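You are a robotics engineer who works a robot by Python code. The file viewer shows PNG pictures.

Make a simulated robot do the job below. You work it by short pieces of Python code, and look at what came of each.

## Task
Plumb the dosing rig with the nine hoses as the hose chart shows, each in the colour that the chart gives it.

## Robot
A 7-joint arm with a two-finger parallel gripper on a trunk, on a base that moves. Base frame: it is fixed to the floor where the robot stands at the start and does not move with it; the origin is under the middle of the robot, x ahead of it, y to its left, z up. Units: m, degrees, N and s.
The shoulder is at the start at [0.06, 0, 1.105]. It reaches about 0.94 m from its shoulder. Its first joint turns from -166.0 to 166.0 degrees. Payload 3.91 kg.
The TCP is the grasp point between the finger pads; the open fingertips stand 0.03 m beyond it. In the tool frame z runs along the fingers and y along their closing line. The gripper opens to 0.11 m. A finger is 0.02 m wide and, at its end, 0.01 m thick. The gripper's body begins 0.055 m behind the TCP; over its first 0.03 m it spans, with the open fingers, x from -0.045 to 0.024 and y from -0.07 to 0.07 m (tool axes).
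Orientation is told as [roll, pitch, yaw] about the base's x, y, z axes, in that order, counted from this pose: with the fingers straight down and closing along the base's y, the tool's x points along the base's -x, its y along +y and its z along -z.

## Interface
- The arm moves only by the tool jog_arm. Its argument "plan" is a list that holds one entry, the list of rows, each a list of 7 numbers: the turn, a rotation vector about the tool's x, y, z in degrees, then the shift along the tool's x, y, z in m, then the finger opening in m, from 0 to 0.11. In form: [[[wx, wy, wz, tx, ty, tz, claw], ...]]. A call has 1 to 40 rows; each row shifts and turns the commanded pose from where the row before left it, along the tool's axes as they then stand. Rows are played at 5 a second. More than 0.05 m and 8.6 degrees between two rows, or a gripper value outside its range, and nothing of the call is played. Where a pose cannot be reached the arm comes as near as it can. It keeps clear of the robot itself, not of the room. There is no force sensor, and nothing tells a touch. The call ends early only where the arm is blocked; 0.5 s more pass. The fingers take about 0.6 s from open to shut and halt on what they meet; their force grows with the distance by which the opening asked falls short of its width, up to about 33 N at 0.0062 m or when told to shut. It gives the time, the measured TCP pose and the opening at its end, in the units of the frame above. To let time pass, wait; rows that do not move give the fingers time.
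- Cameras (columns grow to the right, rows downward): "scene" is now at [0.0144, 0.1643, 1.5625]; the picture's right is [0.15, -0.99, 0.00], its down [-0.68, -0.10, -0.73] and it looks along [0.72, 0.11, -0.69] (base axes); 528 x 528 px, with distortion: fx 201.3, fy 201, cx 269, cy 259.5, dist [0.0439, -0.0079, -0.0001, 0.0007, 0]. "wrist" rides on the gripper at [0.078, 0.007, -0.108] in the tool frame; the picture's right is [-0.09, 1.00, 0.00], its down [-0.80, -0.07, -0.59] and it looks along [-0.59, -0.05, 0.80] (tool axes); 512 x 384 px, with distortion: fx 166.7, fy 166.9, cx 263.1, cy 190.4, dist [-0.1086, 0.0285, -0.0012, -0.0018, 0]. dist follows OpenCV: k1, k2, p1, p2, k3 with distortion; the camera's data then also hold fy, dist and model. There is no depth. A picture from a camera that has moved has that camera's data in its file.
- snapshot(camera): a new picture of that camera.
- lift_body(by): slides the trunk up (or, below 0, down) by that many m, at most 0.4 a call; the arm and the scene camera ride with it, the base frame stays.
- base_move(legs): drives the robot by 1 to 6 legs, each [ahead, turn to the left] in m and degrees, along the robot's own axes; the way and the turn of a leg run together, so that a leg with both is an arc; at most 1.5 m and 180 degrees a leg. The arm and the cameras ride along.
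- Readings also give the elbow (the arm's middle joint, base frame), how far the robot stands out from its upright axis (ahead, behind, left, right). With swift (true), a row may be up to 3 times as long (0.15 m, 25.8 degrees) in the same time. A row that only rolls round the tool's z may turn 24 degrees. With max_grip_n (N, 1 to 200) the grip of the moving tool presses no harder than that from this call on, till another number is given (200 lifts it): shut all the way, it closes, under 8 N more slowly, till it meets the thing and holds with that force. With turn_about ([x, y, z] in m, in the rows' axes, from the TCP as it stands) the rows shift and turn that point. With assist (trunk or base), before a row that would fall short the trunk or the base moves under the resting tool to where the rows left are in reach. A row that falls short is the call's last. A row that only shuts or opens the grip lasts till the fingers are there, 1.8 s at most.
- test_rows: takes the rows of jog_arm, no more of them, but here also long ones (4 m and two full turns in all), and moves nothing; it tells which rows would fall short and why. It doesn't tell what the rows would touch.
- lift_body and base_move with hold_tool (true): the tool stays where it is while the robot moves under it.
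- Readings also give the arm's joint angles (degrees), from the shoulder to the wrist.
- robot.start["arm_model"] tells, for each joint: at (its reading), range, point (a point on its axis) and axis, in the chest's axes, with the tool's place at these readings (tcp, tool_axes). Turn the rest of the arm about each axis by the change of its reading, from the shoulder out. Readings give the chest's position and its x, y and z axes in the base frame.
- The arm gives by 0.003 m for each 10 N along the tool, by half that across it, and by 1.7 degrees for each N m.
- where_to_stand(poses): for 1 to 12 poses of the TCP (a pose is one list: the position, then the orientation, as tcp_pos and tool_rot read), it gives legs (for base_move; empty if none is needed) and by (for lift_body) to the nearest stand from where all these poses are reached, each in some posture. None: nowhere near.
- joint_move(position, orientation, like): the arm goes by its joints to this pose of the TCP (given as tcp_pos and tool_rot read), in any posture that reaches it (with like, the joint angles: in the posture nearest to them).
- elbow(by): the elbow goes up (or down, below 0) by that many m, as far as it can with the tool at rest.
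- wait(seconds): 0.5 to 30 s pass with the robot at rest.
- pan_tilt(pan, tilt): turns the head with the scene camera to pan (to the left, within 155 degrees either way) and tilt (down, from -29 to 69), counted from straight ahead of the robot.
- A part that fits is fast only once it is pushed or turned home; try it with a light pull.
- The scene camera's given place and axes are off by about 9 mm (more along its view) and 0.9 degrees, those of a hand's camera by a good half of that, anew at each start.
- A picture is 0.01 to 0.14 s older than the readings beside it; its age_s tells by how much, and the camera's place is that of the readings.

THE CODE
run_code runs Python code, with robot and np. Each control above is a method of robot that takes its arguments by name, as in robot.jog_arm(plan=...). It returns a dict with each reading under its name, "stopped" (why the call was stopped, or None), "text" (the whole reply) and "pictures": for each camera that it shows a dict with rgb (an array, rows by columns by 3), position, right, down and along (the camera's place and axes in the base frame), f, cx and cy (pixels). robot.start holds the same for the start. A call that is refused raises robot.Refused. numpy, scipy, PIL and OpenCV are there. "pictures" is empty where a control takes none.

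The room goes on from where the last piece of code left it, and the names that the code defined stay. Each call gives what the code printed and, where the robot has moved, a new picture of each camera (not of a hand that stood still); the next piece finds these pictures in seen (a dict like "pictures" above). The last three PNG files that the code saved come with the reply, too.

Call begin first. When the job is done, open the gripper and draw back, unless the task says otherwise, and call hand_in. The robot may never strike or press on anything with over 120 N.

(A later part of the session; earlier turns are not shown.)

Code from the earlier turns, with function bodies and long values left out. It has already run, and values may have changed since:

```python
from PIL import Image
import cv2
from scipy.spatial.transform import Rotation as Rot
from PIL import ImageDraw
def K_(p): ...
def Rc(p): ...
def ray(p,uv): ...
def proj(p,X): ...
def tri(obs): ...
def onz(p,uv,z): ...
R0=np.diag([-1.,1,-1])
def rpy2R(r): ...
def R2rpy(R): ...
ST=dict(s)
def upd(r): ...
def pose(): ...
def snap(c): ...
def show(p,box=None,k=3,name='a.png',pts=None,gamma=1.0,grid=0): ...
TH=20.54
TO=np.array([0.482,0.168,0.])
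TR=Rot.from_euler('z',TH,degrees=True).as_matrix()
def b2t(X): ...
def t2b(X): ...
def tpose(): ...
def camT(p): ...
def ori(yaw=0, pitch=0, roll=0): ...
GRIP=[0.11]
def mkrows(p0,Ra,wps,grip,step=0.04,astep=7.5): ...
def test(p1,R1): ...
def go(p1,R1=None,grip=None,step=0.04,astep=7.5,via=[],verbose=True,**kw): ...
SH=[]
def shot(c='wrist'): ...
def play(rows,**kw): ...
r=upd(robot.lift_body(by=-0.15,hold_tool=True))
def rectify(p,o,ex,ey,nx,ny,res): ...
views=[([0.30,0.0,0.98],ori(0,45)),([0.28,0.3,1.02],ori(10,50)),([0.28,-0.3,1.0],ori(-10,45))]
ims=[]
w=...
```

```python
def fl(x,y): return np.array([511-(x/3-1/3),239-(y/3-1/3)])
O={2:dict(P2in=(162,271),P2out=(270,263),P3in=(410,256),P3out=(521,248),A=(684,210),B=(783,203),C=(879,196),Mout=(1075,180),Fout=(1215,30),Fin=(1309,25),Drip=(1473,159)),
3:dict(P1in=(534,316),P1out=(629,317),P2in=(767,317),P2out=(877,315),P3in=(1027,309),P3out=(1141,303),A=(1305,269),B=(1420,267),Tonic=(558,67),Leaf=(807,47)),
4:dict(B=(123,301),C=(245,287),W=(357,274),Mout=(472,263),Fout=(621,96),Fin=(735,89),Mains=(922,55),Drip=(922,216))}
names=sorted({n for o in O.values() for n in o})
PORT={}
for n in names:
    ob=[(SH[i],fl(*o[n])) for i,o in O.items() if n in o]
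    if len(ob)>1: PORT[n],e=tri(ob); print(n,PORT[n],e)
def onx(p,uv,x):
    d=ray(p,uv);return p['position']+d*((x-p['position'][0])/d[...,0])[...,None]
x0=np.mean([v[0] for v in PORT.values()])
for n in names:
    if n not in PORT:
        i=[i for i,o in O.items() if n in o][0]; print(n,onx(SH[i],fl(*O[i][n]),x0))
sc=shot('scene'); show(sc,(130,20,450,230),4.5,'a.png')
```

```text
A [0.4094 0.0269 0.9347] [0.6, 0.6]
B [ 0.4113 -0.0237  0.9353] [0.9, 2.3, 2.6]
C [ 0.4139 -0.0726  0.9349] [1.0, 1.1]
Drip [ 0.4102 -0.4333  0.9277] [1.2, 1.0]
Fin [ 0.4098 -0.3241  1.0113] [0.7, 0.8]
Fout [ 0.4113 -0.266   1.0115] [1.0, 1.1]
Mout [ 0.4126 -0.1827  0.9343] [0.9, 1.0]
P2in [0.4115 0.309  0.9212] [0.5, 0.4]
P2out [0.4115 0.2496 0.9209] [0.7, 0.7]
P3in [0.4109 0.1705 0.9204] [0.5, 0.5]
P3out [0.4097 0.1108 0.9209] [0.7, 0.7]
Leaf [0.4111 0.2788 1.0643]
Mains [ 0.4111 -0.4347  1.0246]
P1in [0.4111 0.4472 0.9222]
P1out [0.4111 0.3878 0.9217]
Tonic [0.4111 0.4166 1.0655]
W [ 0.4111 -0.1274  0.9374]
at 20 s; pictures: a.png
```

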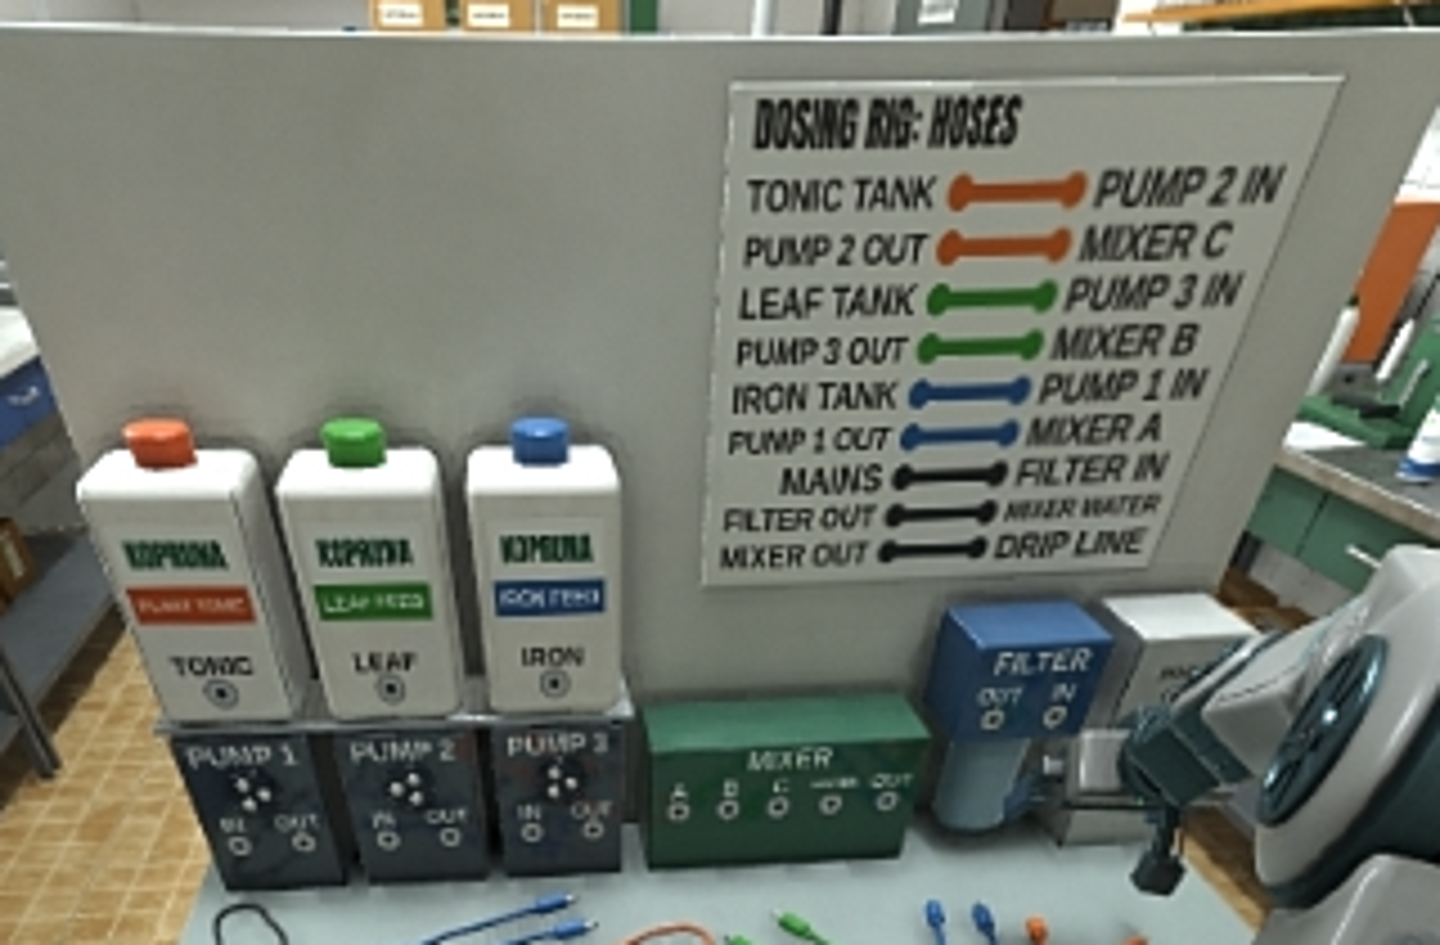

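```python
for n in names:
    if n not in PORT:
        i=[i for i,o in O.items() if n in o][0]; PORT[n]=onx(SH[i],fl(*O[i][n]),x0)
PORT['Iron']=np.array([0.411,0.140,1.064])
names=list(PORT)
print('table z', onx(SH[2],fl(640,335),0.411),onx(SH[2],fl(1111,291),0.411),onx(SH[3],fl(722,402),0.411))
views=[([0.32,-0.36,1.06],ori(-20,35)),([0.31,-0.2,1.04],ori(-35,25)),([0.32,-0.1,1.02],ori(0,15,15)),([0.31,0.0,1.03],ori(30,25)),([0.32,0.15,1.10],ori(0,35,-15)),([0.32,0.36,1.10],ori(10,40)),([0.32,0.36,1.0],ori(10,25)),([0.31,0.25,1.02],ori(-25,20)),([0.32,0.15,1.0],ori(0,30))]
for p_,R_ in views:
    go(p_,R_); w=shot()
ims=[np.array(show(w,(0,0,512,240),1.2,None,pts=proj(w,np.array([PORT[n] for n in names]))))[::-1,::-1] for w in SH[-9:]]
Image.fromarray(np.vstack([np.hstack(ims[i:i+3]) for i in (0,3,6)])).save('a.png')
```

```text
table z [0.411  0.0561 0.8696] [ 0.411  -0.2088  0.8658] [0.411  0.3379 0.8702]
at [ 0.3206 -0.3602  1.0598] err mm [ 0.6 -0.2 -0.2] deg [0.3 0.2 0.2] gap 0.11 q [27.0, 42.7, -9.6, 50.8, 17.2, 53.7, -18.5]
at [ 0.3109 -0.2017  1.039 ] err mm [ 0.9 -1.7 -1. ] deg [-0.3 -0.  -0.2] gap 0.11 q [3.6, 35.0, -21.0, 66.5, 5.7, 56.1, 14.2]
at [ 0.3191 -0.0981  1.0207] err mm [-0.9  1.9  0.7] deg [ 0.1 -0.3 -0. ] gap 0.11 q [14.8, 39.1, -0.4, 59.5, 19.8, 71.7, -22.0]
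at [ 0.3109 -0.0003  1.0296] err mm [ 0.9 -0.3 -0.4] deg [-0.3  0.  -0.1] gap 0.11 q [8.2, 29.9, 4.9, 74.6, 13.6, 55.5, -40.4]
at [0.3194 0.1478 1.1026] err mm [-0.6 -2.2  2.6] deg [0.4 0.2 0.2] gap 0.11 q [-30.9, 30.1, -18.7, 67.8, -17.5, 55.6, 27.8]
at [0.3202 0.3605 1.0975] err mm [ 0.2  0.5 -2.5] deg [ 0.  -0.2 -0.2] gap 0.11 q [-36.5, 38.3, -8.4, 54.3, -11.3, 50.4, 26.0]
at [0.3184 0.3611 0.9997] err mm [-1.6  1.1 -0.3] deg [-0.2 -0.1  0.1] gap 0.11 q [-32.8, 47.3, -4.2, 48.9, -6.2, 60.5, 22.1]
at [0.3129 0.2488 1.0196] err mm [ 2.9 -1.2 -0.4] deg [ 0.3  0.3 -0.1] gap 0.11 q [-31.2, 43.6, -13.9, 52.1, -4.9, 71.6, 48.0]
at [0.3214 0.1499 1.0017] err mm [ 1.4 -0.1  1.7] deg [-0.4 -0.   0.3] gap 0.11 q [-19.1, 30.5, -6.9, 79.8, -5.5, 40.8, 16.7]
at 33 s; pictures: scene, wrist, a.png
```

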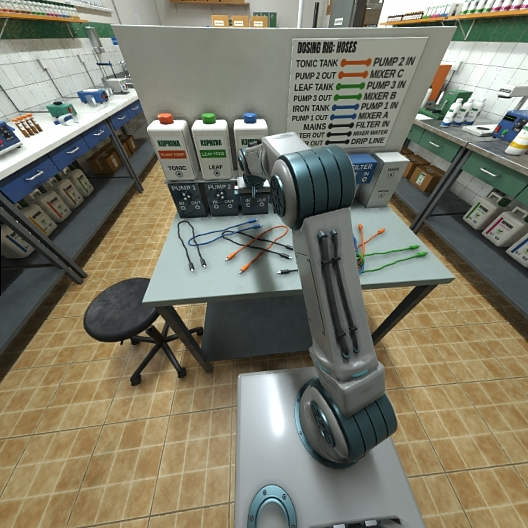

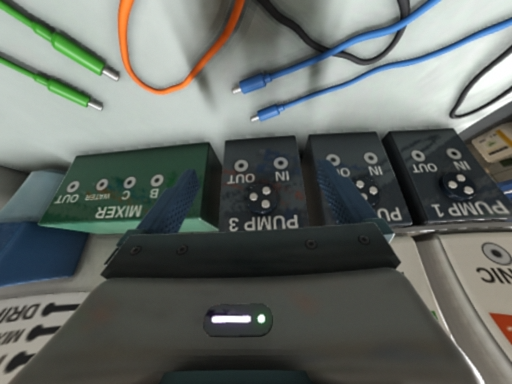

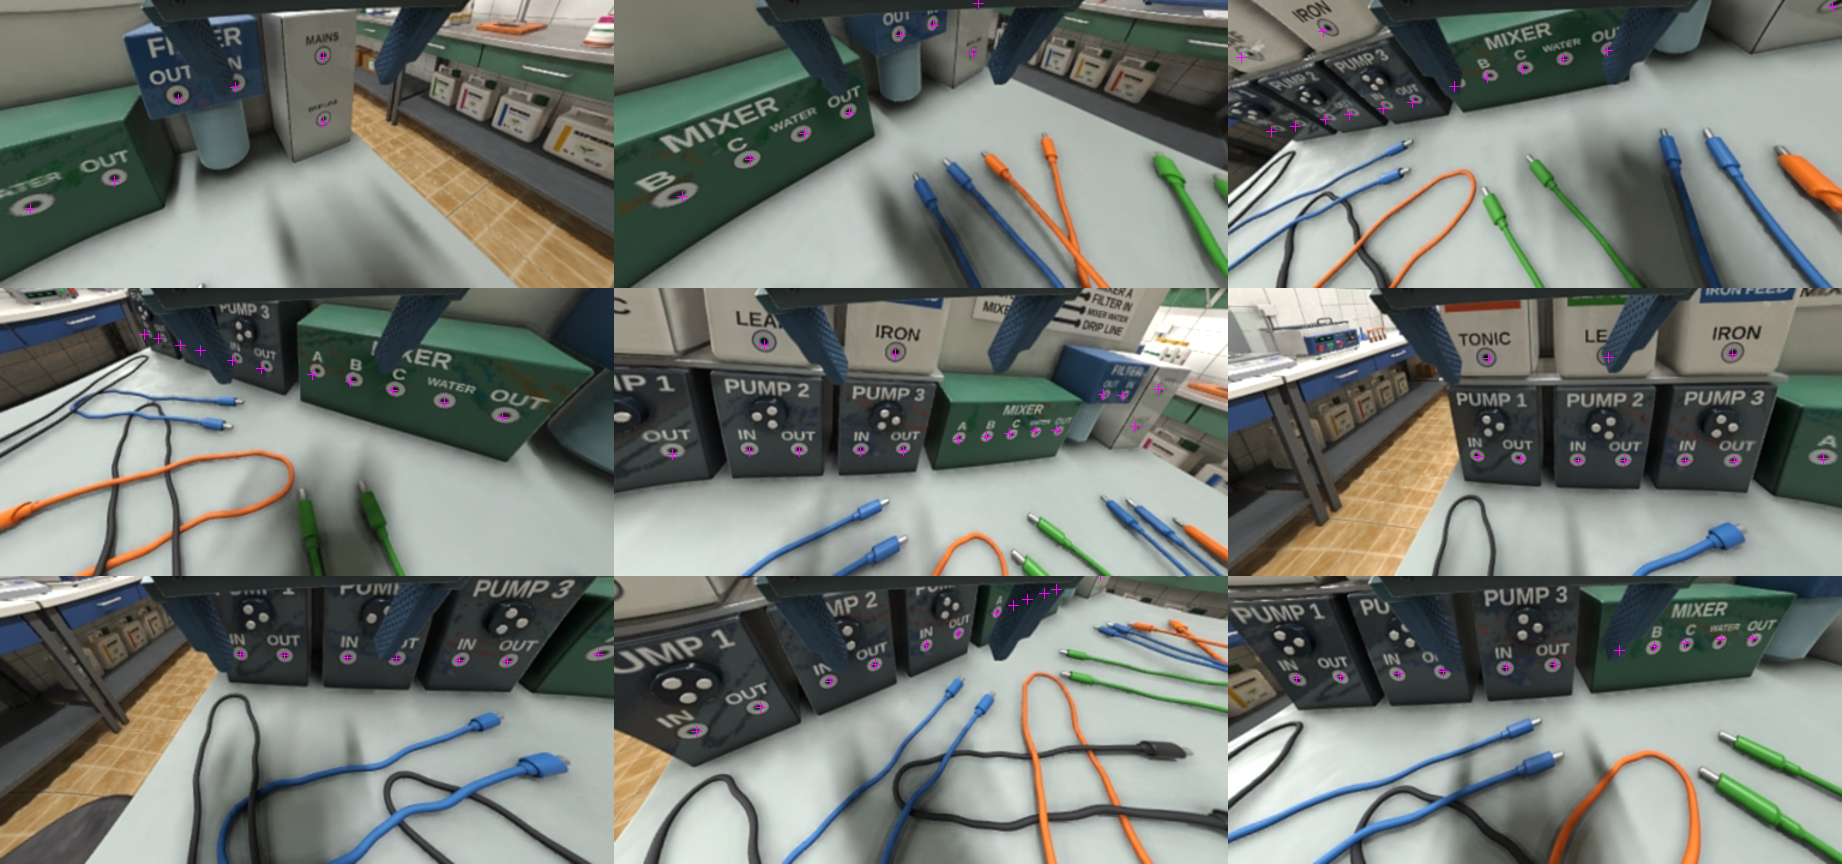

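```python
from scipy import ndimage as ndi
def patch(p,X,half=0.022,res=0.0004):
    n=int(round(2*half/res))+1
    return rectify(p,np.array(X)+[0,half,half],[0,-1,0],[0,0,-1],n,n,res)
def ringT(res,white=False,blur=0.0008):
    h=int(0.0135/res); yy,xx=np.mgrid[-h:h+1,-h:h+1]*res; r=np.hypot(xx,yy)
    if white: T=np.where(r<0.0036,0.1,np.where(r<0.0095,0.6,np.where(r<0.0115,0.3,0.75)))
    else: T=np.where(r<0.0036,0.1,np.where(r<0.0105,0.6,0.2))
    return ndi.gaussian_filter(T,blur/res).astype(np.float32)
WH={'Tonic','Leaf','Iron','Mains','Drip'}
def detect(p,n,X=None,half=0.022,res=0.0004):
    X=PORT[n] if X is None else X
    a=patch(p,X,half,res); g=a.astype(np.float32).mean(2)/255
    T=ringT(res,n in WH); m=cv2.matchTemplate(g,T,cv2.TM_CCOEFF_NORMED)
    j,i=np.unravel_index(m.argmax(),m.shape); sc=m[j,i]
    if not(0<j<m.shape[0]-1 and 0<i<m.shape[1]-1): return None,0,a
    di=.5*(m[j,i-1]-m[j,i+1])/(m[j,i-1]-2*sc+m[j,i+1]); dj=.5*(m[j-1,i]-m[j+1,i])/(m[j-1,i]-2*sc+m[j+1,i])
    h=T.shape[0]//2
    Y=np.array(X)+[0,half-(i+di+h)*res,half-(j+dj+h)*res]
    return proj(p,Y),float(sc),a
OBS=[];tiles=[]
for w in SH:
    if w['cam']!='wrist': continue
    for n in names:
        uv=proj(w,PORT[n]); d=PORT[n]-w['position']; dist=np.linalg.norm(d)
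        if not(12<uv[0]<500 and 10<uv[1]<222) or dist>0.45 or d[0]/dist<0.5: continue
        uv2,sc,a=detect(w,n)
        if sc>0.78: OBS.append((w['id'],n,uv2,sc))
        im=Image.fromarray(a); ImageDraw.Draw(im).text((0,0),f"{w['id']} {n} {sc:.2f}",fill='yellow' if sc>.78 else 'red'); tiles.append(np.array(im))
while len(tiles)%14: tiles.append(tiles[0]*0)
Image.fromarray(np.vstack([np.hstack(tiles[i:i+14]) for i in range(0,len(tiles),14)])).save('a.png'); print(len(OBS))
```

```text
89
at 33 s; pictures: a.png
```

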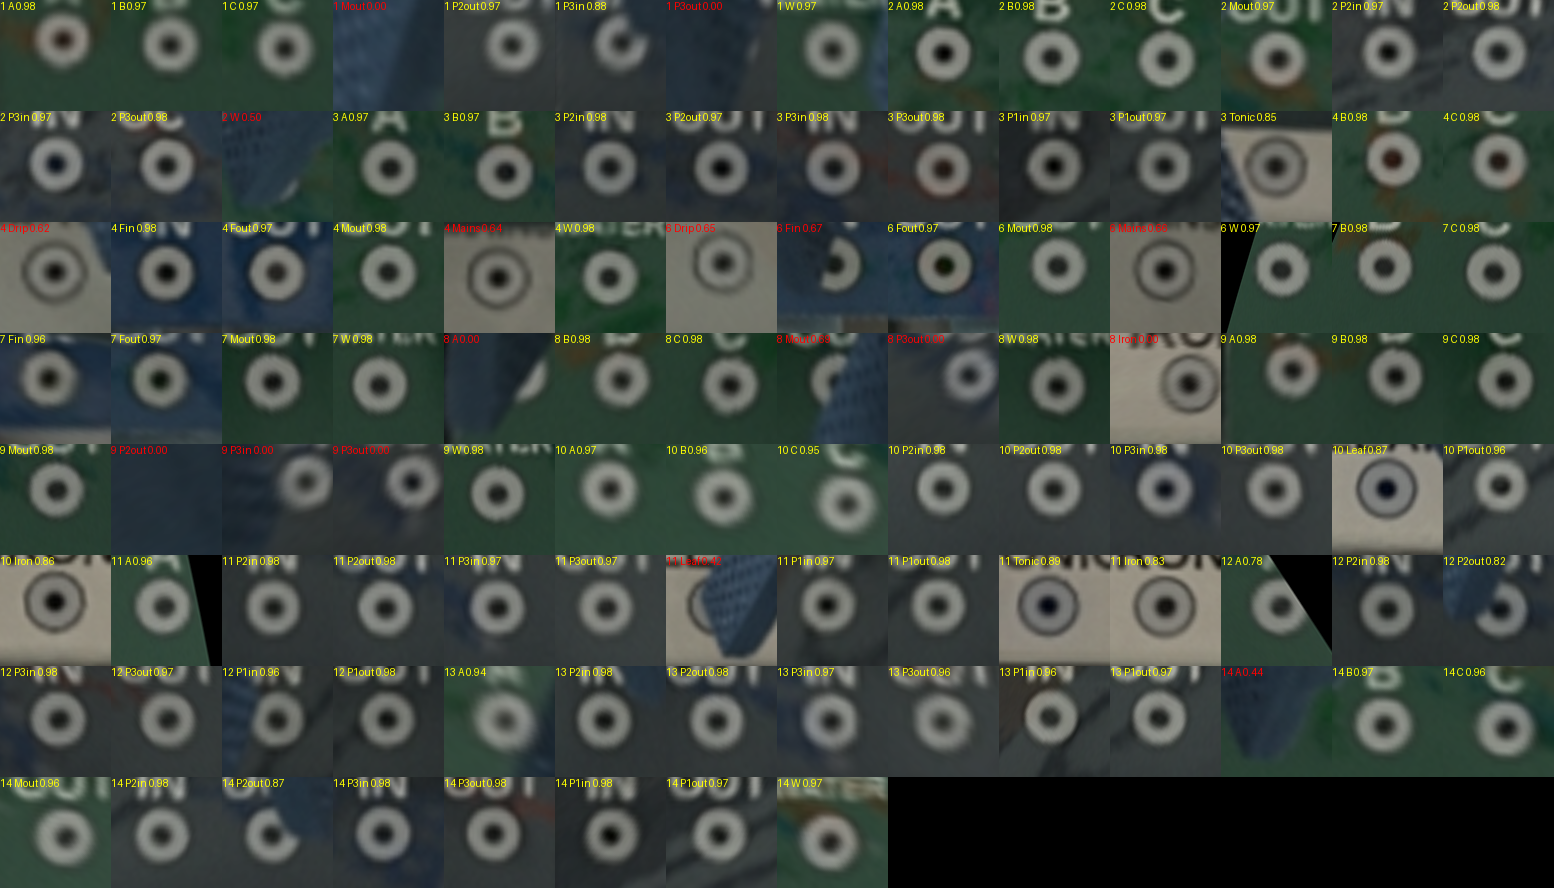

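```python
from scipy.optimize import least_squares
def ringT(res,white=False,blur=0.0009):
    h=int(0.0145/res); yy,xx=np.mgrid[-h:h+1,-h:h+1]*res; r=np.hypot(xx,yy)
    if white: T=np.where(r<0.0040,0.05,np.where(r<0.0105,0.55,np.where(r<0.0122,0.15,0.6)))
    else: T=np.where(r<0.0040,0.05,np.where(r<0.0105,0.6,np.where(r<0.0122,0.1,0.2)))
    return ndi.gaussian_filter(T,blur/res).astype(np.float32)
def mkobs(shots,corr=lambda w:w):
    O_=[]
    for w0 in shots:
        w=corr(w0)
        for n in names:
            uv=proj(w,PORT[n]); d=PORT[n]-w['position']; dist=np.linalg.norm(d)
            if not(12<uv[0]<500 and 10<uv[1]<222) or dist>0.45 or d[0]/dist<0.45: continue
            uv2,sc,a=detect(w,n,half=0.028)
            if sc>(0.8 if n in WH else 0.93): O_.append((w['id'],n,uv2,sc))
    return O_
WS=[w for w in SH if w['cam']=='wrist']
OBS=mkobs(WS); print(len(OBS))
Xc=np.mean([(w['position']-w['tp'])@w['tR'] for w in WS],0); XR=Rot.from_matrix([w['tR'].T@Rc(w) for w in WS]).mean().as_matrix()
print(Xc,XR, np.std([(w['position']-w['tp'])@w['tR'] for w in WS],0))
def setcam(w,pos,R):
    q=dict(w);q['position']=pos;q['right'],q['down'],q['along']=R.T;return q
def orth(R): return Rot.from_matrix(R).as_matrix()
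def toolest(w,a):
    # a: weight of the camera's reading against the TCP's reading
    R2=orth(Rc(w))@XR.T; p2=w['position']-R2@Xc
    R=w['tR']@Rot.from_rotvec(a*Rot.from_matrix(w['tR'].T@R2).as_rotvec()).as_matrix()
    return (1-a)*w['tp']+a*p2,R
def BA(OBS,a,sp=0.0006,sr=0.12,free=True):
    ids=sorted({o[0] for o in OBS}); ns=sorted({o[1] for o in OBS})
    TL={i:toolest(SH[i],a) for i in ids}
    grp={i:([ns.index(o[1]) for o in OBS if o[0]==i],np.array([o[2] for o in OBS if o[0]==i])) for i in ids}
    def f(x):
        P=x[6:6+3*len(ns)].reshape(-1,3); D=x[6+3*len(ns):].reshape(-1,6); r=[]
        for k,i in enumerate(ids):
            p,R=TL[i]; p=p+D[k,:3]*1e-3; R=Rot.from_rotvec(D[k,3:],degrees=True).as_matrix()@R
            c=setcam(SH[i],p+R@(Xc+x[:3]*1e-3),R@Rot.from_rotvec(x[3:6],degrees=True).as_matrix()@XR)
            r.append(((proj(c,P[grp[i][0]]*1e-3)-grp[i][1])/0.15).ravel())
        r.append((D[:,:3]*1e-3/sp).ravel()); r.append((D[:,3:]/sr).ravel()); r.append(x[:3]/5); r.append(x[3:6]/0.6)
        return np.concatenate(r)
    x0=np.r_[np.zeros(6),np.array([PORT[n] for n in ns]).ravel()*1e3,np.zeros(6*len(ids))]
    S=least_squares(f,x0,loss='soft_l1',f_scale=2); x=S.x
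    cov=np.linalg.inv(S.jac.T@S.jac); D=x[6+3*len(ns):].reshape(-1,6)
    print('a',a,'cost',S.cost,'px rms',np.std(S.fun[:2*len(OBS)])*.15,'he',x[:6],'+-',np.sqrt(np.diag(cov))[:6],'D std',D.std(0))
    return x[:6],dict(zip(ns,x[6:6+3*len(ns)].reshape(-1,3)*1e-3)),dict(zip(ids,D))
for a in (0,0.5,1): he,PP,DD=BA(OBS,a)
for n in PP: print(n,PP[n])
```

```text
92
[ 0.0772  0.0064 -0.1089] [[-0.0884 -0.801  -0.5921]
 [ 0.9961 -0.0713 -0.0524]
 [-0.0003 -0.5944  0.8042]] [0.0008 0.0006 0.0007]
a 0 cost 23.763972704441247 px rms 0.031751050831667446 he [-1.2983  4.2456  3.9744 -0.2942 -0.131  -0.754 ] +- [0.8561 0.7869 0.9333 0.07   0.1299 0.066 ] D std [0.4456 0.5304 0.6179 0.05   0.0269 0.0949]
a 0.5 cost 25.00204847247523 px rms 0.031244039344555278 he [-1.4502  4.5377  4.156  -0.2846 -0.1072 -0.7416] +- [0.8531 0.7919 0.9386 0.0699 0.1288 0.0658] D std [0.3558 0.6823 0.6159 0.0554 0.0385 0.0858]
code10:45: RuntimeWarning: invalid value encountered in sqrt
  print('a',a,'cost',S.cost,'px rms',np.std(S.fun[:2*len(OBS)])*.15,'he',x[:6],'+-',np.sqrt(np.diag(cov))[:6],'D std',D.std(0))
a 1 cost 36.554965658298194 px rms 0.033530972329184644 he [-1.677   4.7601  4.3452 -0.2717 -0.0783 -0.7292] +- [0.8617 0.8062 0.9704 0.0726 0.1304 0.0677] D std [0.4018 0.9048 0.7847 0.0768 0.055  0.1005]
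A [0.4175 0.0329 0.9333]
B [ 0.4177 -0.0171  0.9333]
C [ 0.418  -0.0669  0.9334]
Drip [ 0.4208 -0.43    0.9279]
Fin [ 0.4195 -0.3188  1.0114]
Fout [ 0.4191 -0.2596  1.0115]
Iron [0.4166 0.1475 1.0632]
Leaf [0.8748 0.5047 0.9017]
Mains [ 0.4205 -0.4298  1.0237]
Mout [ 0.4185 -0.1766  0.9334]
P1in [0.4162 0.4576 0.9178]
P1out [0.4162 0.3975 0.9179]
P2in [0.4164 0.3175 0.918 ]
P2out [0.4167 0.2574 0.9181]
P3in [0.4169 0.1776 0.9182]
P3out [0.4172 0.1176 0.9182]
Tonic [0.4165 0.4276 1.0631]
W [ 0.4181 -0.1198  0.9335]
at 33 s; pictures: none, as the robot has not moved
```

```python
he,PP,DD=BA([o for o in OBS if o[1]!='Leaf'],0.25)
HEc=Xc+he[:3]*1e-3; HER=Rot.from_rotvec(he[3:],degrees=True).as_matrix()@XR
PORT.update(PP); PORT['Leaf']=(PORT['Tonic']+PORT['Iron'])/2
def corr(w):
    if w['cam']!='wrist': return w
    p,R=toolest(w,0.25); q=setcam(w,p+R@HEc,R@HER); q['p']=p;q['R']=R; return q
def wshot(): return corr(shot('wrist'))
ZT=0.867
def top(w,c,half=(0.2,0.2),res=0.0005,z=None,name='a.png',grid=0.05,pts=None):
    z=ZT+0.004 if z is None else z
    if np.isscalar(half): half=(half,half)
    nx=int(2*half[1]/res);ny=int(2*half[0]/res); o=np.array([c[0]+half[0],c[1]+half[1],z])
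    im=Image.fromarray(rectify(w,o,[0,-1,0],[-1,0,0],nx,ny,res)); d=ImageDraw.Draw(im)
    if grid:
        for u in np.arange(np.ceil((c[0]-half[0])/grid),(c[0]+half[0])/grid)*grid:
            y=(o[0]-u)/res; d.text((2,y-5),f'{u:.2f}',fill='red')
            for v in np.arange(np.ceil((c[1]-half[1])/grid),(c[1]+half[1])/grid)*grid:
                x=(o[1]-v)/res; d.line([x-2,y,x+2,y],fill='red');d.line([x,y-2,x,y+2],fill='red')
        for v in np.arange(np.ceil((c[1]-half[1])/grid),(c[1]+half[1])/grid)*grid:
            d.text(((o[1]-v)/res-10,ny-12),f'{v:.2f}',fill='red')
    if pts is not None:
        for P in pts:
            x=(o[1]-P[1])/res;y=(o[0]-P[0])/res; d.line([x-4,y,x+4,y],fill='magenta');d.line([x,y-4,x,y+4],fill='magenta')
    if name: im.save(name)
    return im
go([0.2,0.28,1.05],ori(0,-15)); wl=wshot(); top(wl,(0.2,0.26),(0.24,0.3),0.0004,name='a.png')
go([0.2,-0.22,1.05],ori(0,-15)); wr=wshot(); top(wr,(0.18,-0.22),(0.24,0.3),0.0004,name='b.png')
```

```text
a 0.25 cost 23.071898555117734 px rms 0.03134758566071865 he [-1.3657  4.3971  4.0611 -0.2897 -0.12   -0.7477] +- [0.8533 0.7883 0.9324 0.0696 0.1291 0.0656] D std [0.3863 0.593  0.5927 0.0501 0.0313 0.0874]
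at [0.198  0.28   1.0491] err mm [-2.   0.  -0.9] deg [ 0.3 -0.1 -0.2] gap 0.11 q [-24.7, 44.4, 0.7, 44.1, 6.2, 104.9, 26.0]
at [ 0.2017 -0.2197  1.0533] err mm [1.7 0.3 3.3] deg [ 0.1 -0.  -0.3] gap 0.11 q [17.2, 41.7, -9.4, 48.8, 0.0, 103.5, -25.2]
at 38 s; pictures: scene, wrist, a.png, b.png
```

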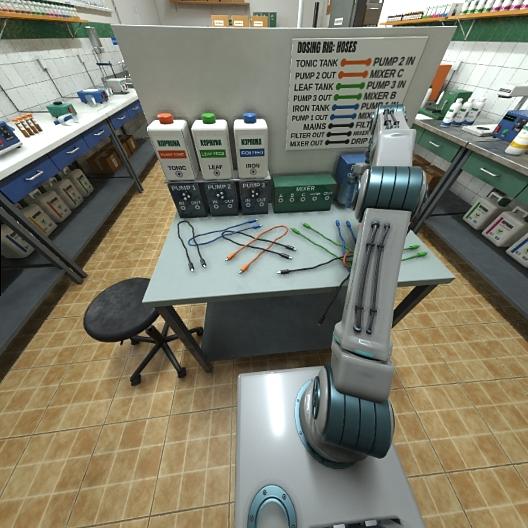

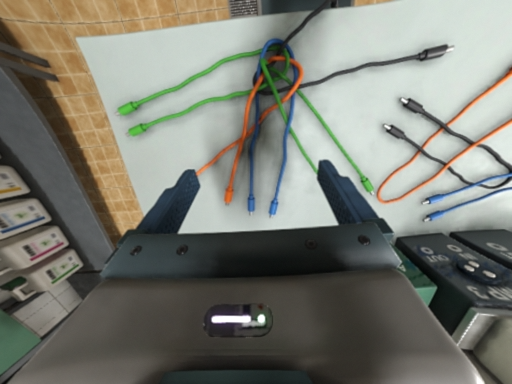

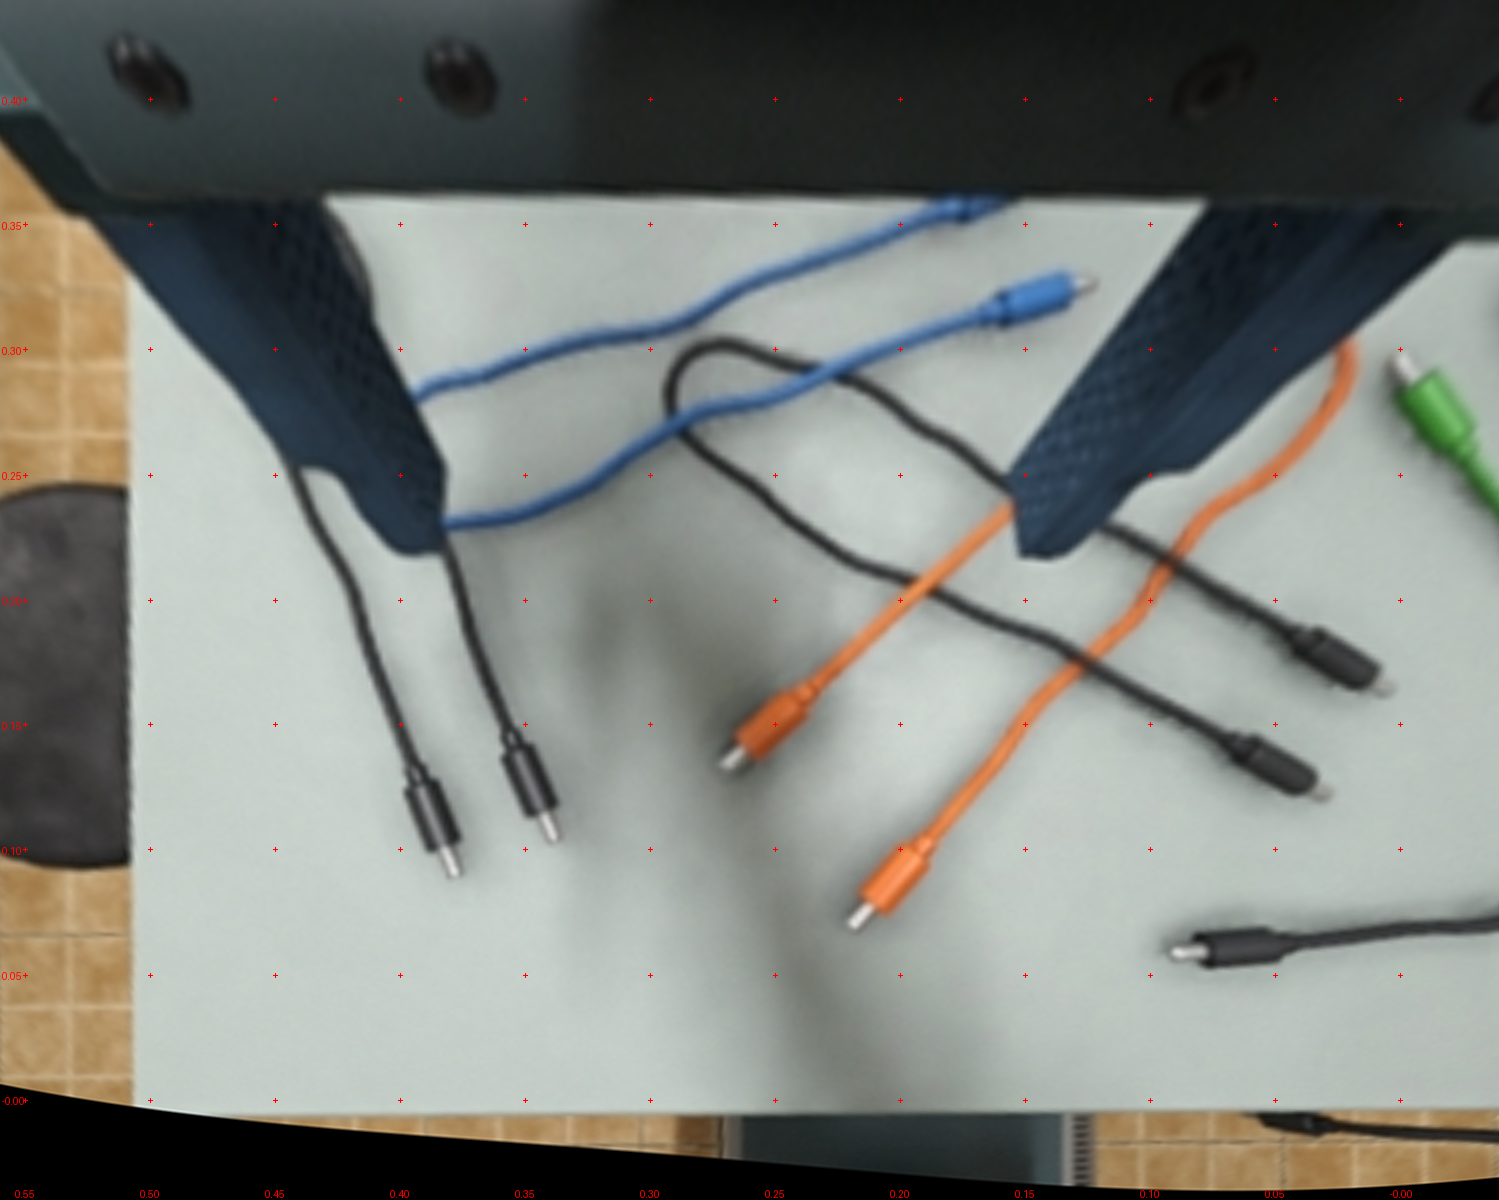

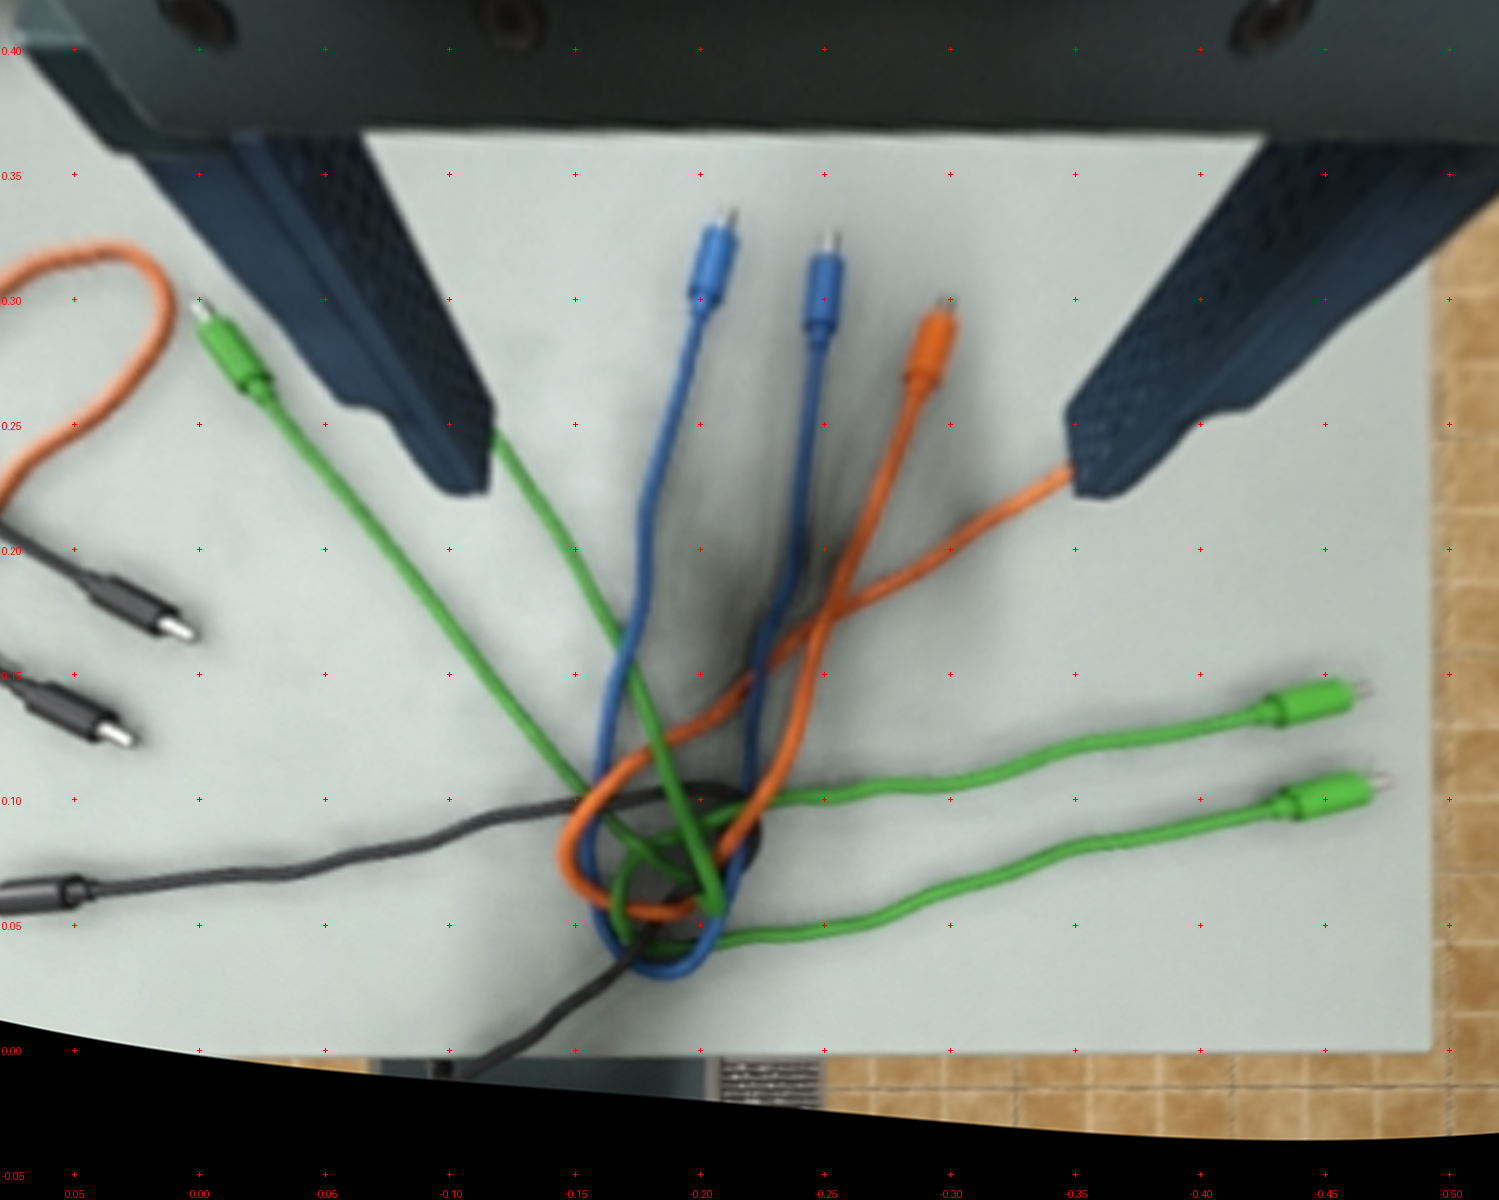

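```python
def lookat(X,yaw,pitch,dist,off):
    # camera sees X at 'off' degrees from the vertical, at distance dist
    R=ori(yaw,pitch); h=np.array([np.cos(np.radians(yaw)),np.sin(np.radians(yaw)),0])
    cpos=np.array(X)-dist*(np.sin(np.radians(off))*h-np.cos(np.radians(off))*np.array([0,0,1]))
    return cpos-R@HEc,R
H=[0.08,-0.19,0.885]
HV=[]
for i,(yaw,pitch,off,dist) in enumerate([(0,0,5,0.18),(70,15,30,0.17),(-70,15,30,0.17)]):
    p_,R_=lookat(H,yaw,pitch,dist,off); print(p_); assert p_[2]>0.945
    go(p_,R_); w=wshot(); HV.append(w); top(w,H,(0.09,0.1),0.00017,z=0.885,name='abc'[i]+'.png')
```

```text
[ 0.1401 -0.2008  0.9595]
at [ 0.1395 -0.2024  0.9583] err mm [-0.6 -1.6 -1.2] deg [-0.3  0.1  0.2] gap 0.11 q [17.7, 23.9, -8.3, 93.1, 3.4, 63.2, -27.4]
[ 0.0954 -0.1793  0.9506]
at [ 0.097  -0.1792  0.9502] err mm [ 1.6  0.1 -0.4] deg [-0.1  0.1  0.3] gap 0.11 q [36.6, 18.9, 8.0, 103.3, 13.9, 61.3, -106.5]
[ 0.0751 -0.2081  0.9506]
at [ 0.0758 -0.2081  0.9498] err mm [ 0.7 -0.  -0.8] deg [ 0.2 -0.2 -0.4] gap 0.11 q [7.1, 12.4, -18.6, 113.3, -9.2, 44.5, 51.2]
at 45 s; pictures: scene, wrist, a.png, b.png, c.png
```

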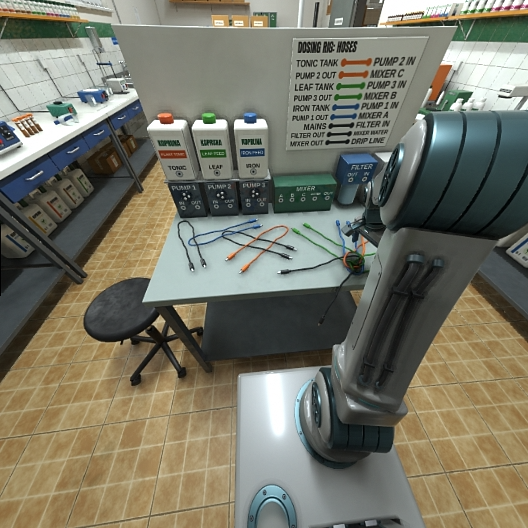

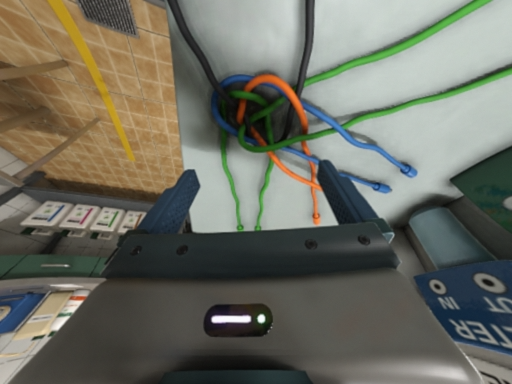

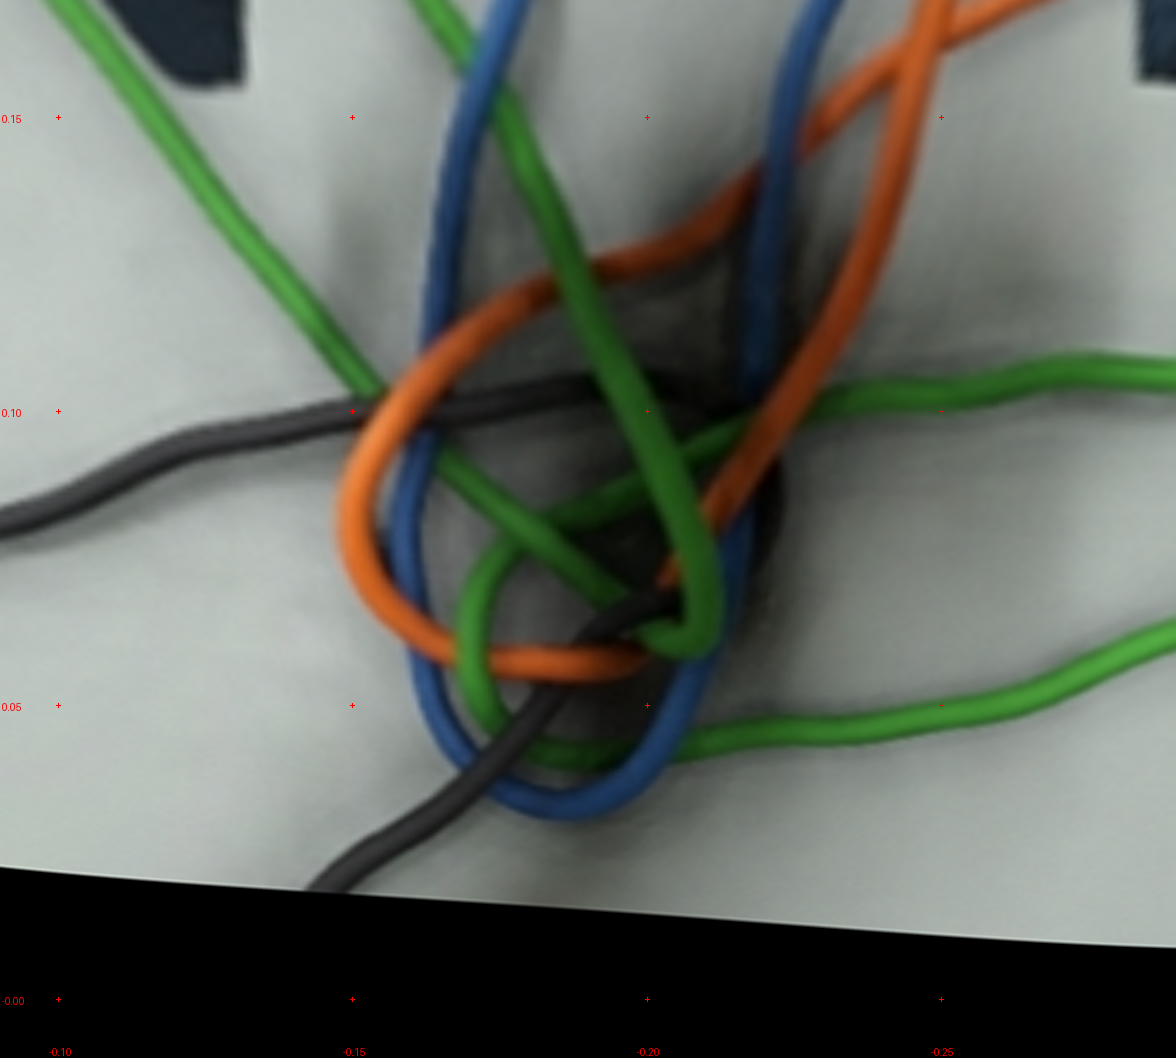

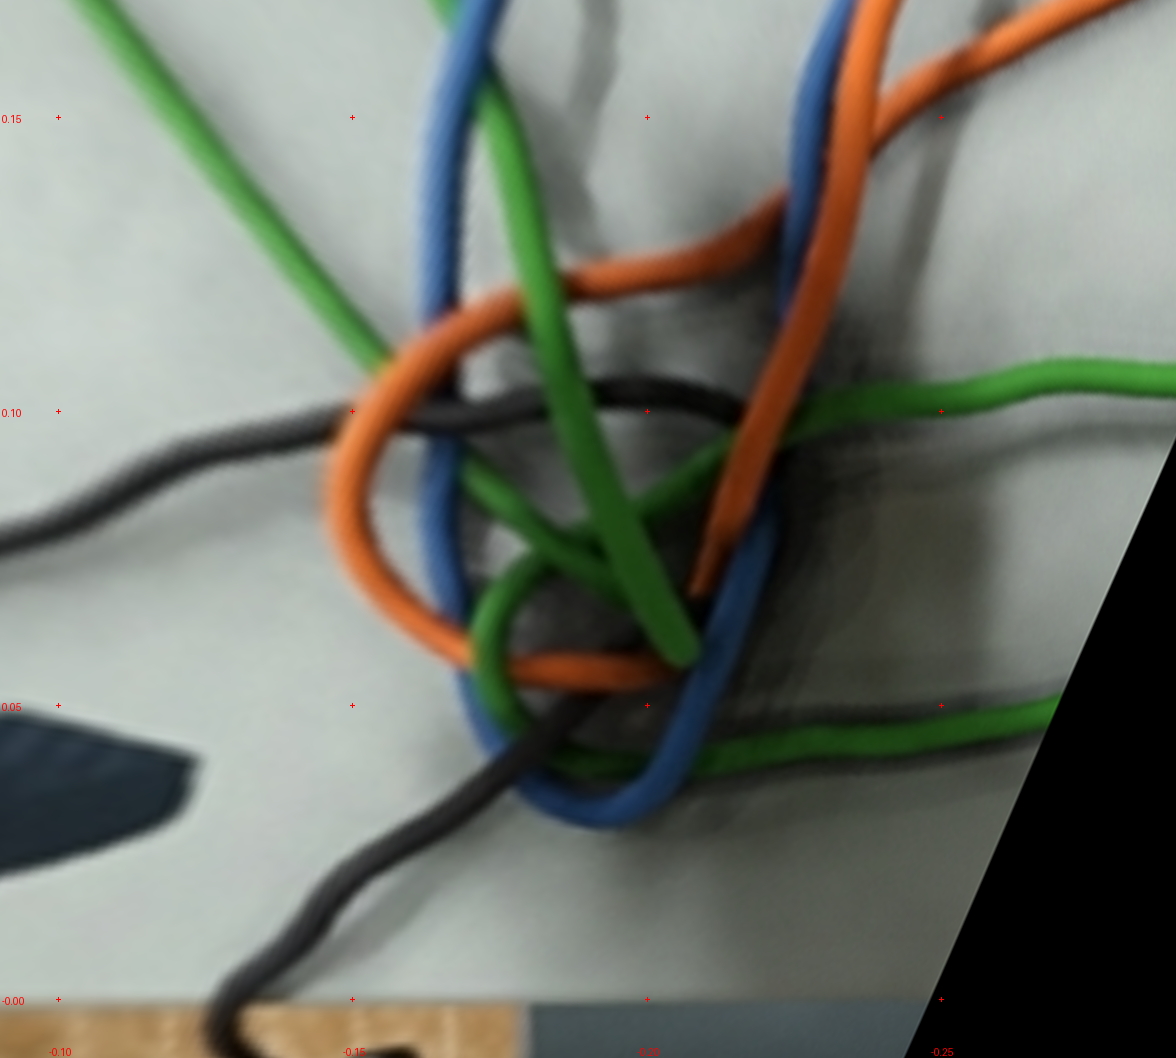

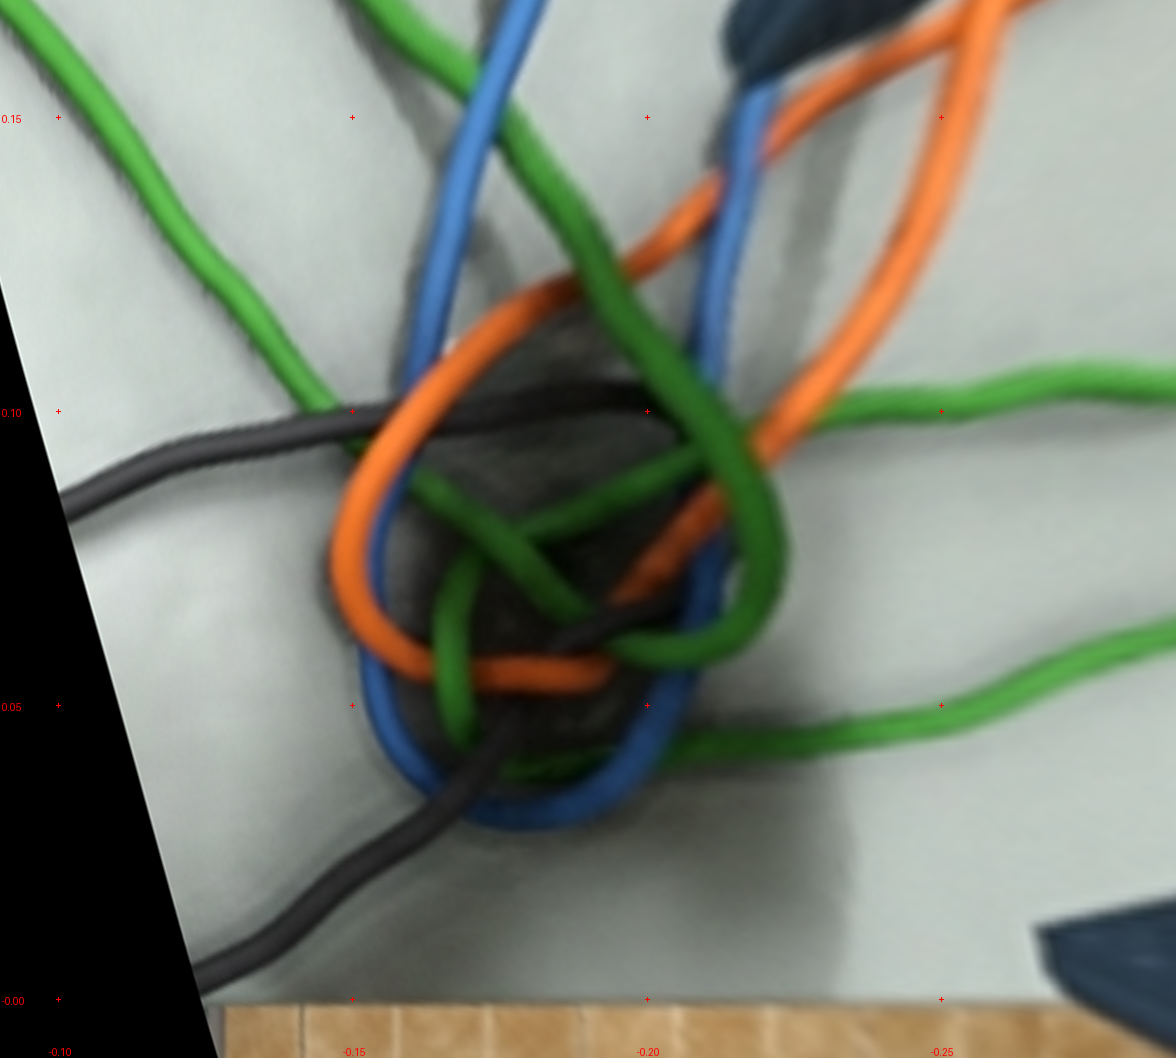

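```python
go([0.05,-0.05,1.12],ori(0,0))
go([-0.08,0.22,1.22],ori(90,0),grip=0.016)
upd(robot.pan_tilt(pan=5,tilt=15))
sc=shot('scene'); p,R=tpose()
pts=[p,p+R@[0,0,0.03],p+R@HEc,p+R@[-0.045,0,-0.055],p+R@[0.024,0,-0.055]]
im=Image.fromarray(rectify(sc,p+R@[-0.12,0,-0.28],R@[1,0,0],R@[0,0,1],700,850,0.0004)); d=ImageDraw.Draw(im)
for x in np.arange(-0.1,0.15,0.02):
    for z in np.arange(-0.26,0.05,0.02):
        a,b=(x+0.12)/0.0004,(z+0.28)/0.0004; d.ellipse([a-1,b-1,a+1,b+1],fill='red' if abs(x)>1e-6 and abs(z)>1e-6 else 'yellow')
im.save('a.png')
w=wshot(); show(w,(190,130,330,240),9,'b.png',pts=proj(w,np.array([w['p']+w['R']@[x,y,z] for x in(-0.01,0.01) for y in(-0.008,0.008) for z in (0.03,0)])),gamma=0.6)
```

```text
at [ 0.0473 -0.0486  1.1192] err mm [-2.7  1.4 -0.8] deg [-0.   0.3  0.3] gap 0.11 q [1.5, -0.9, -7.2, 98.8, -0.2, 82.4, -9.3]
at [-0.0805  0.2186  1.2219] err mm [-0.5 -1.4  1.9] deg [-0.  -0.4 -0.1] gap 0.0162 q [-23.2, -8.3, 14.3, 89.5, 1.8, 98.3, -52.6]
at 52 s; pictures: scene, wrist, a.png, b.png
```

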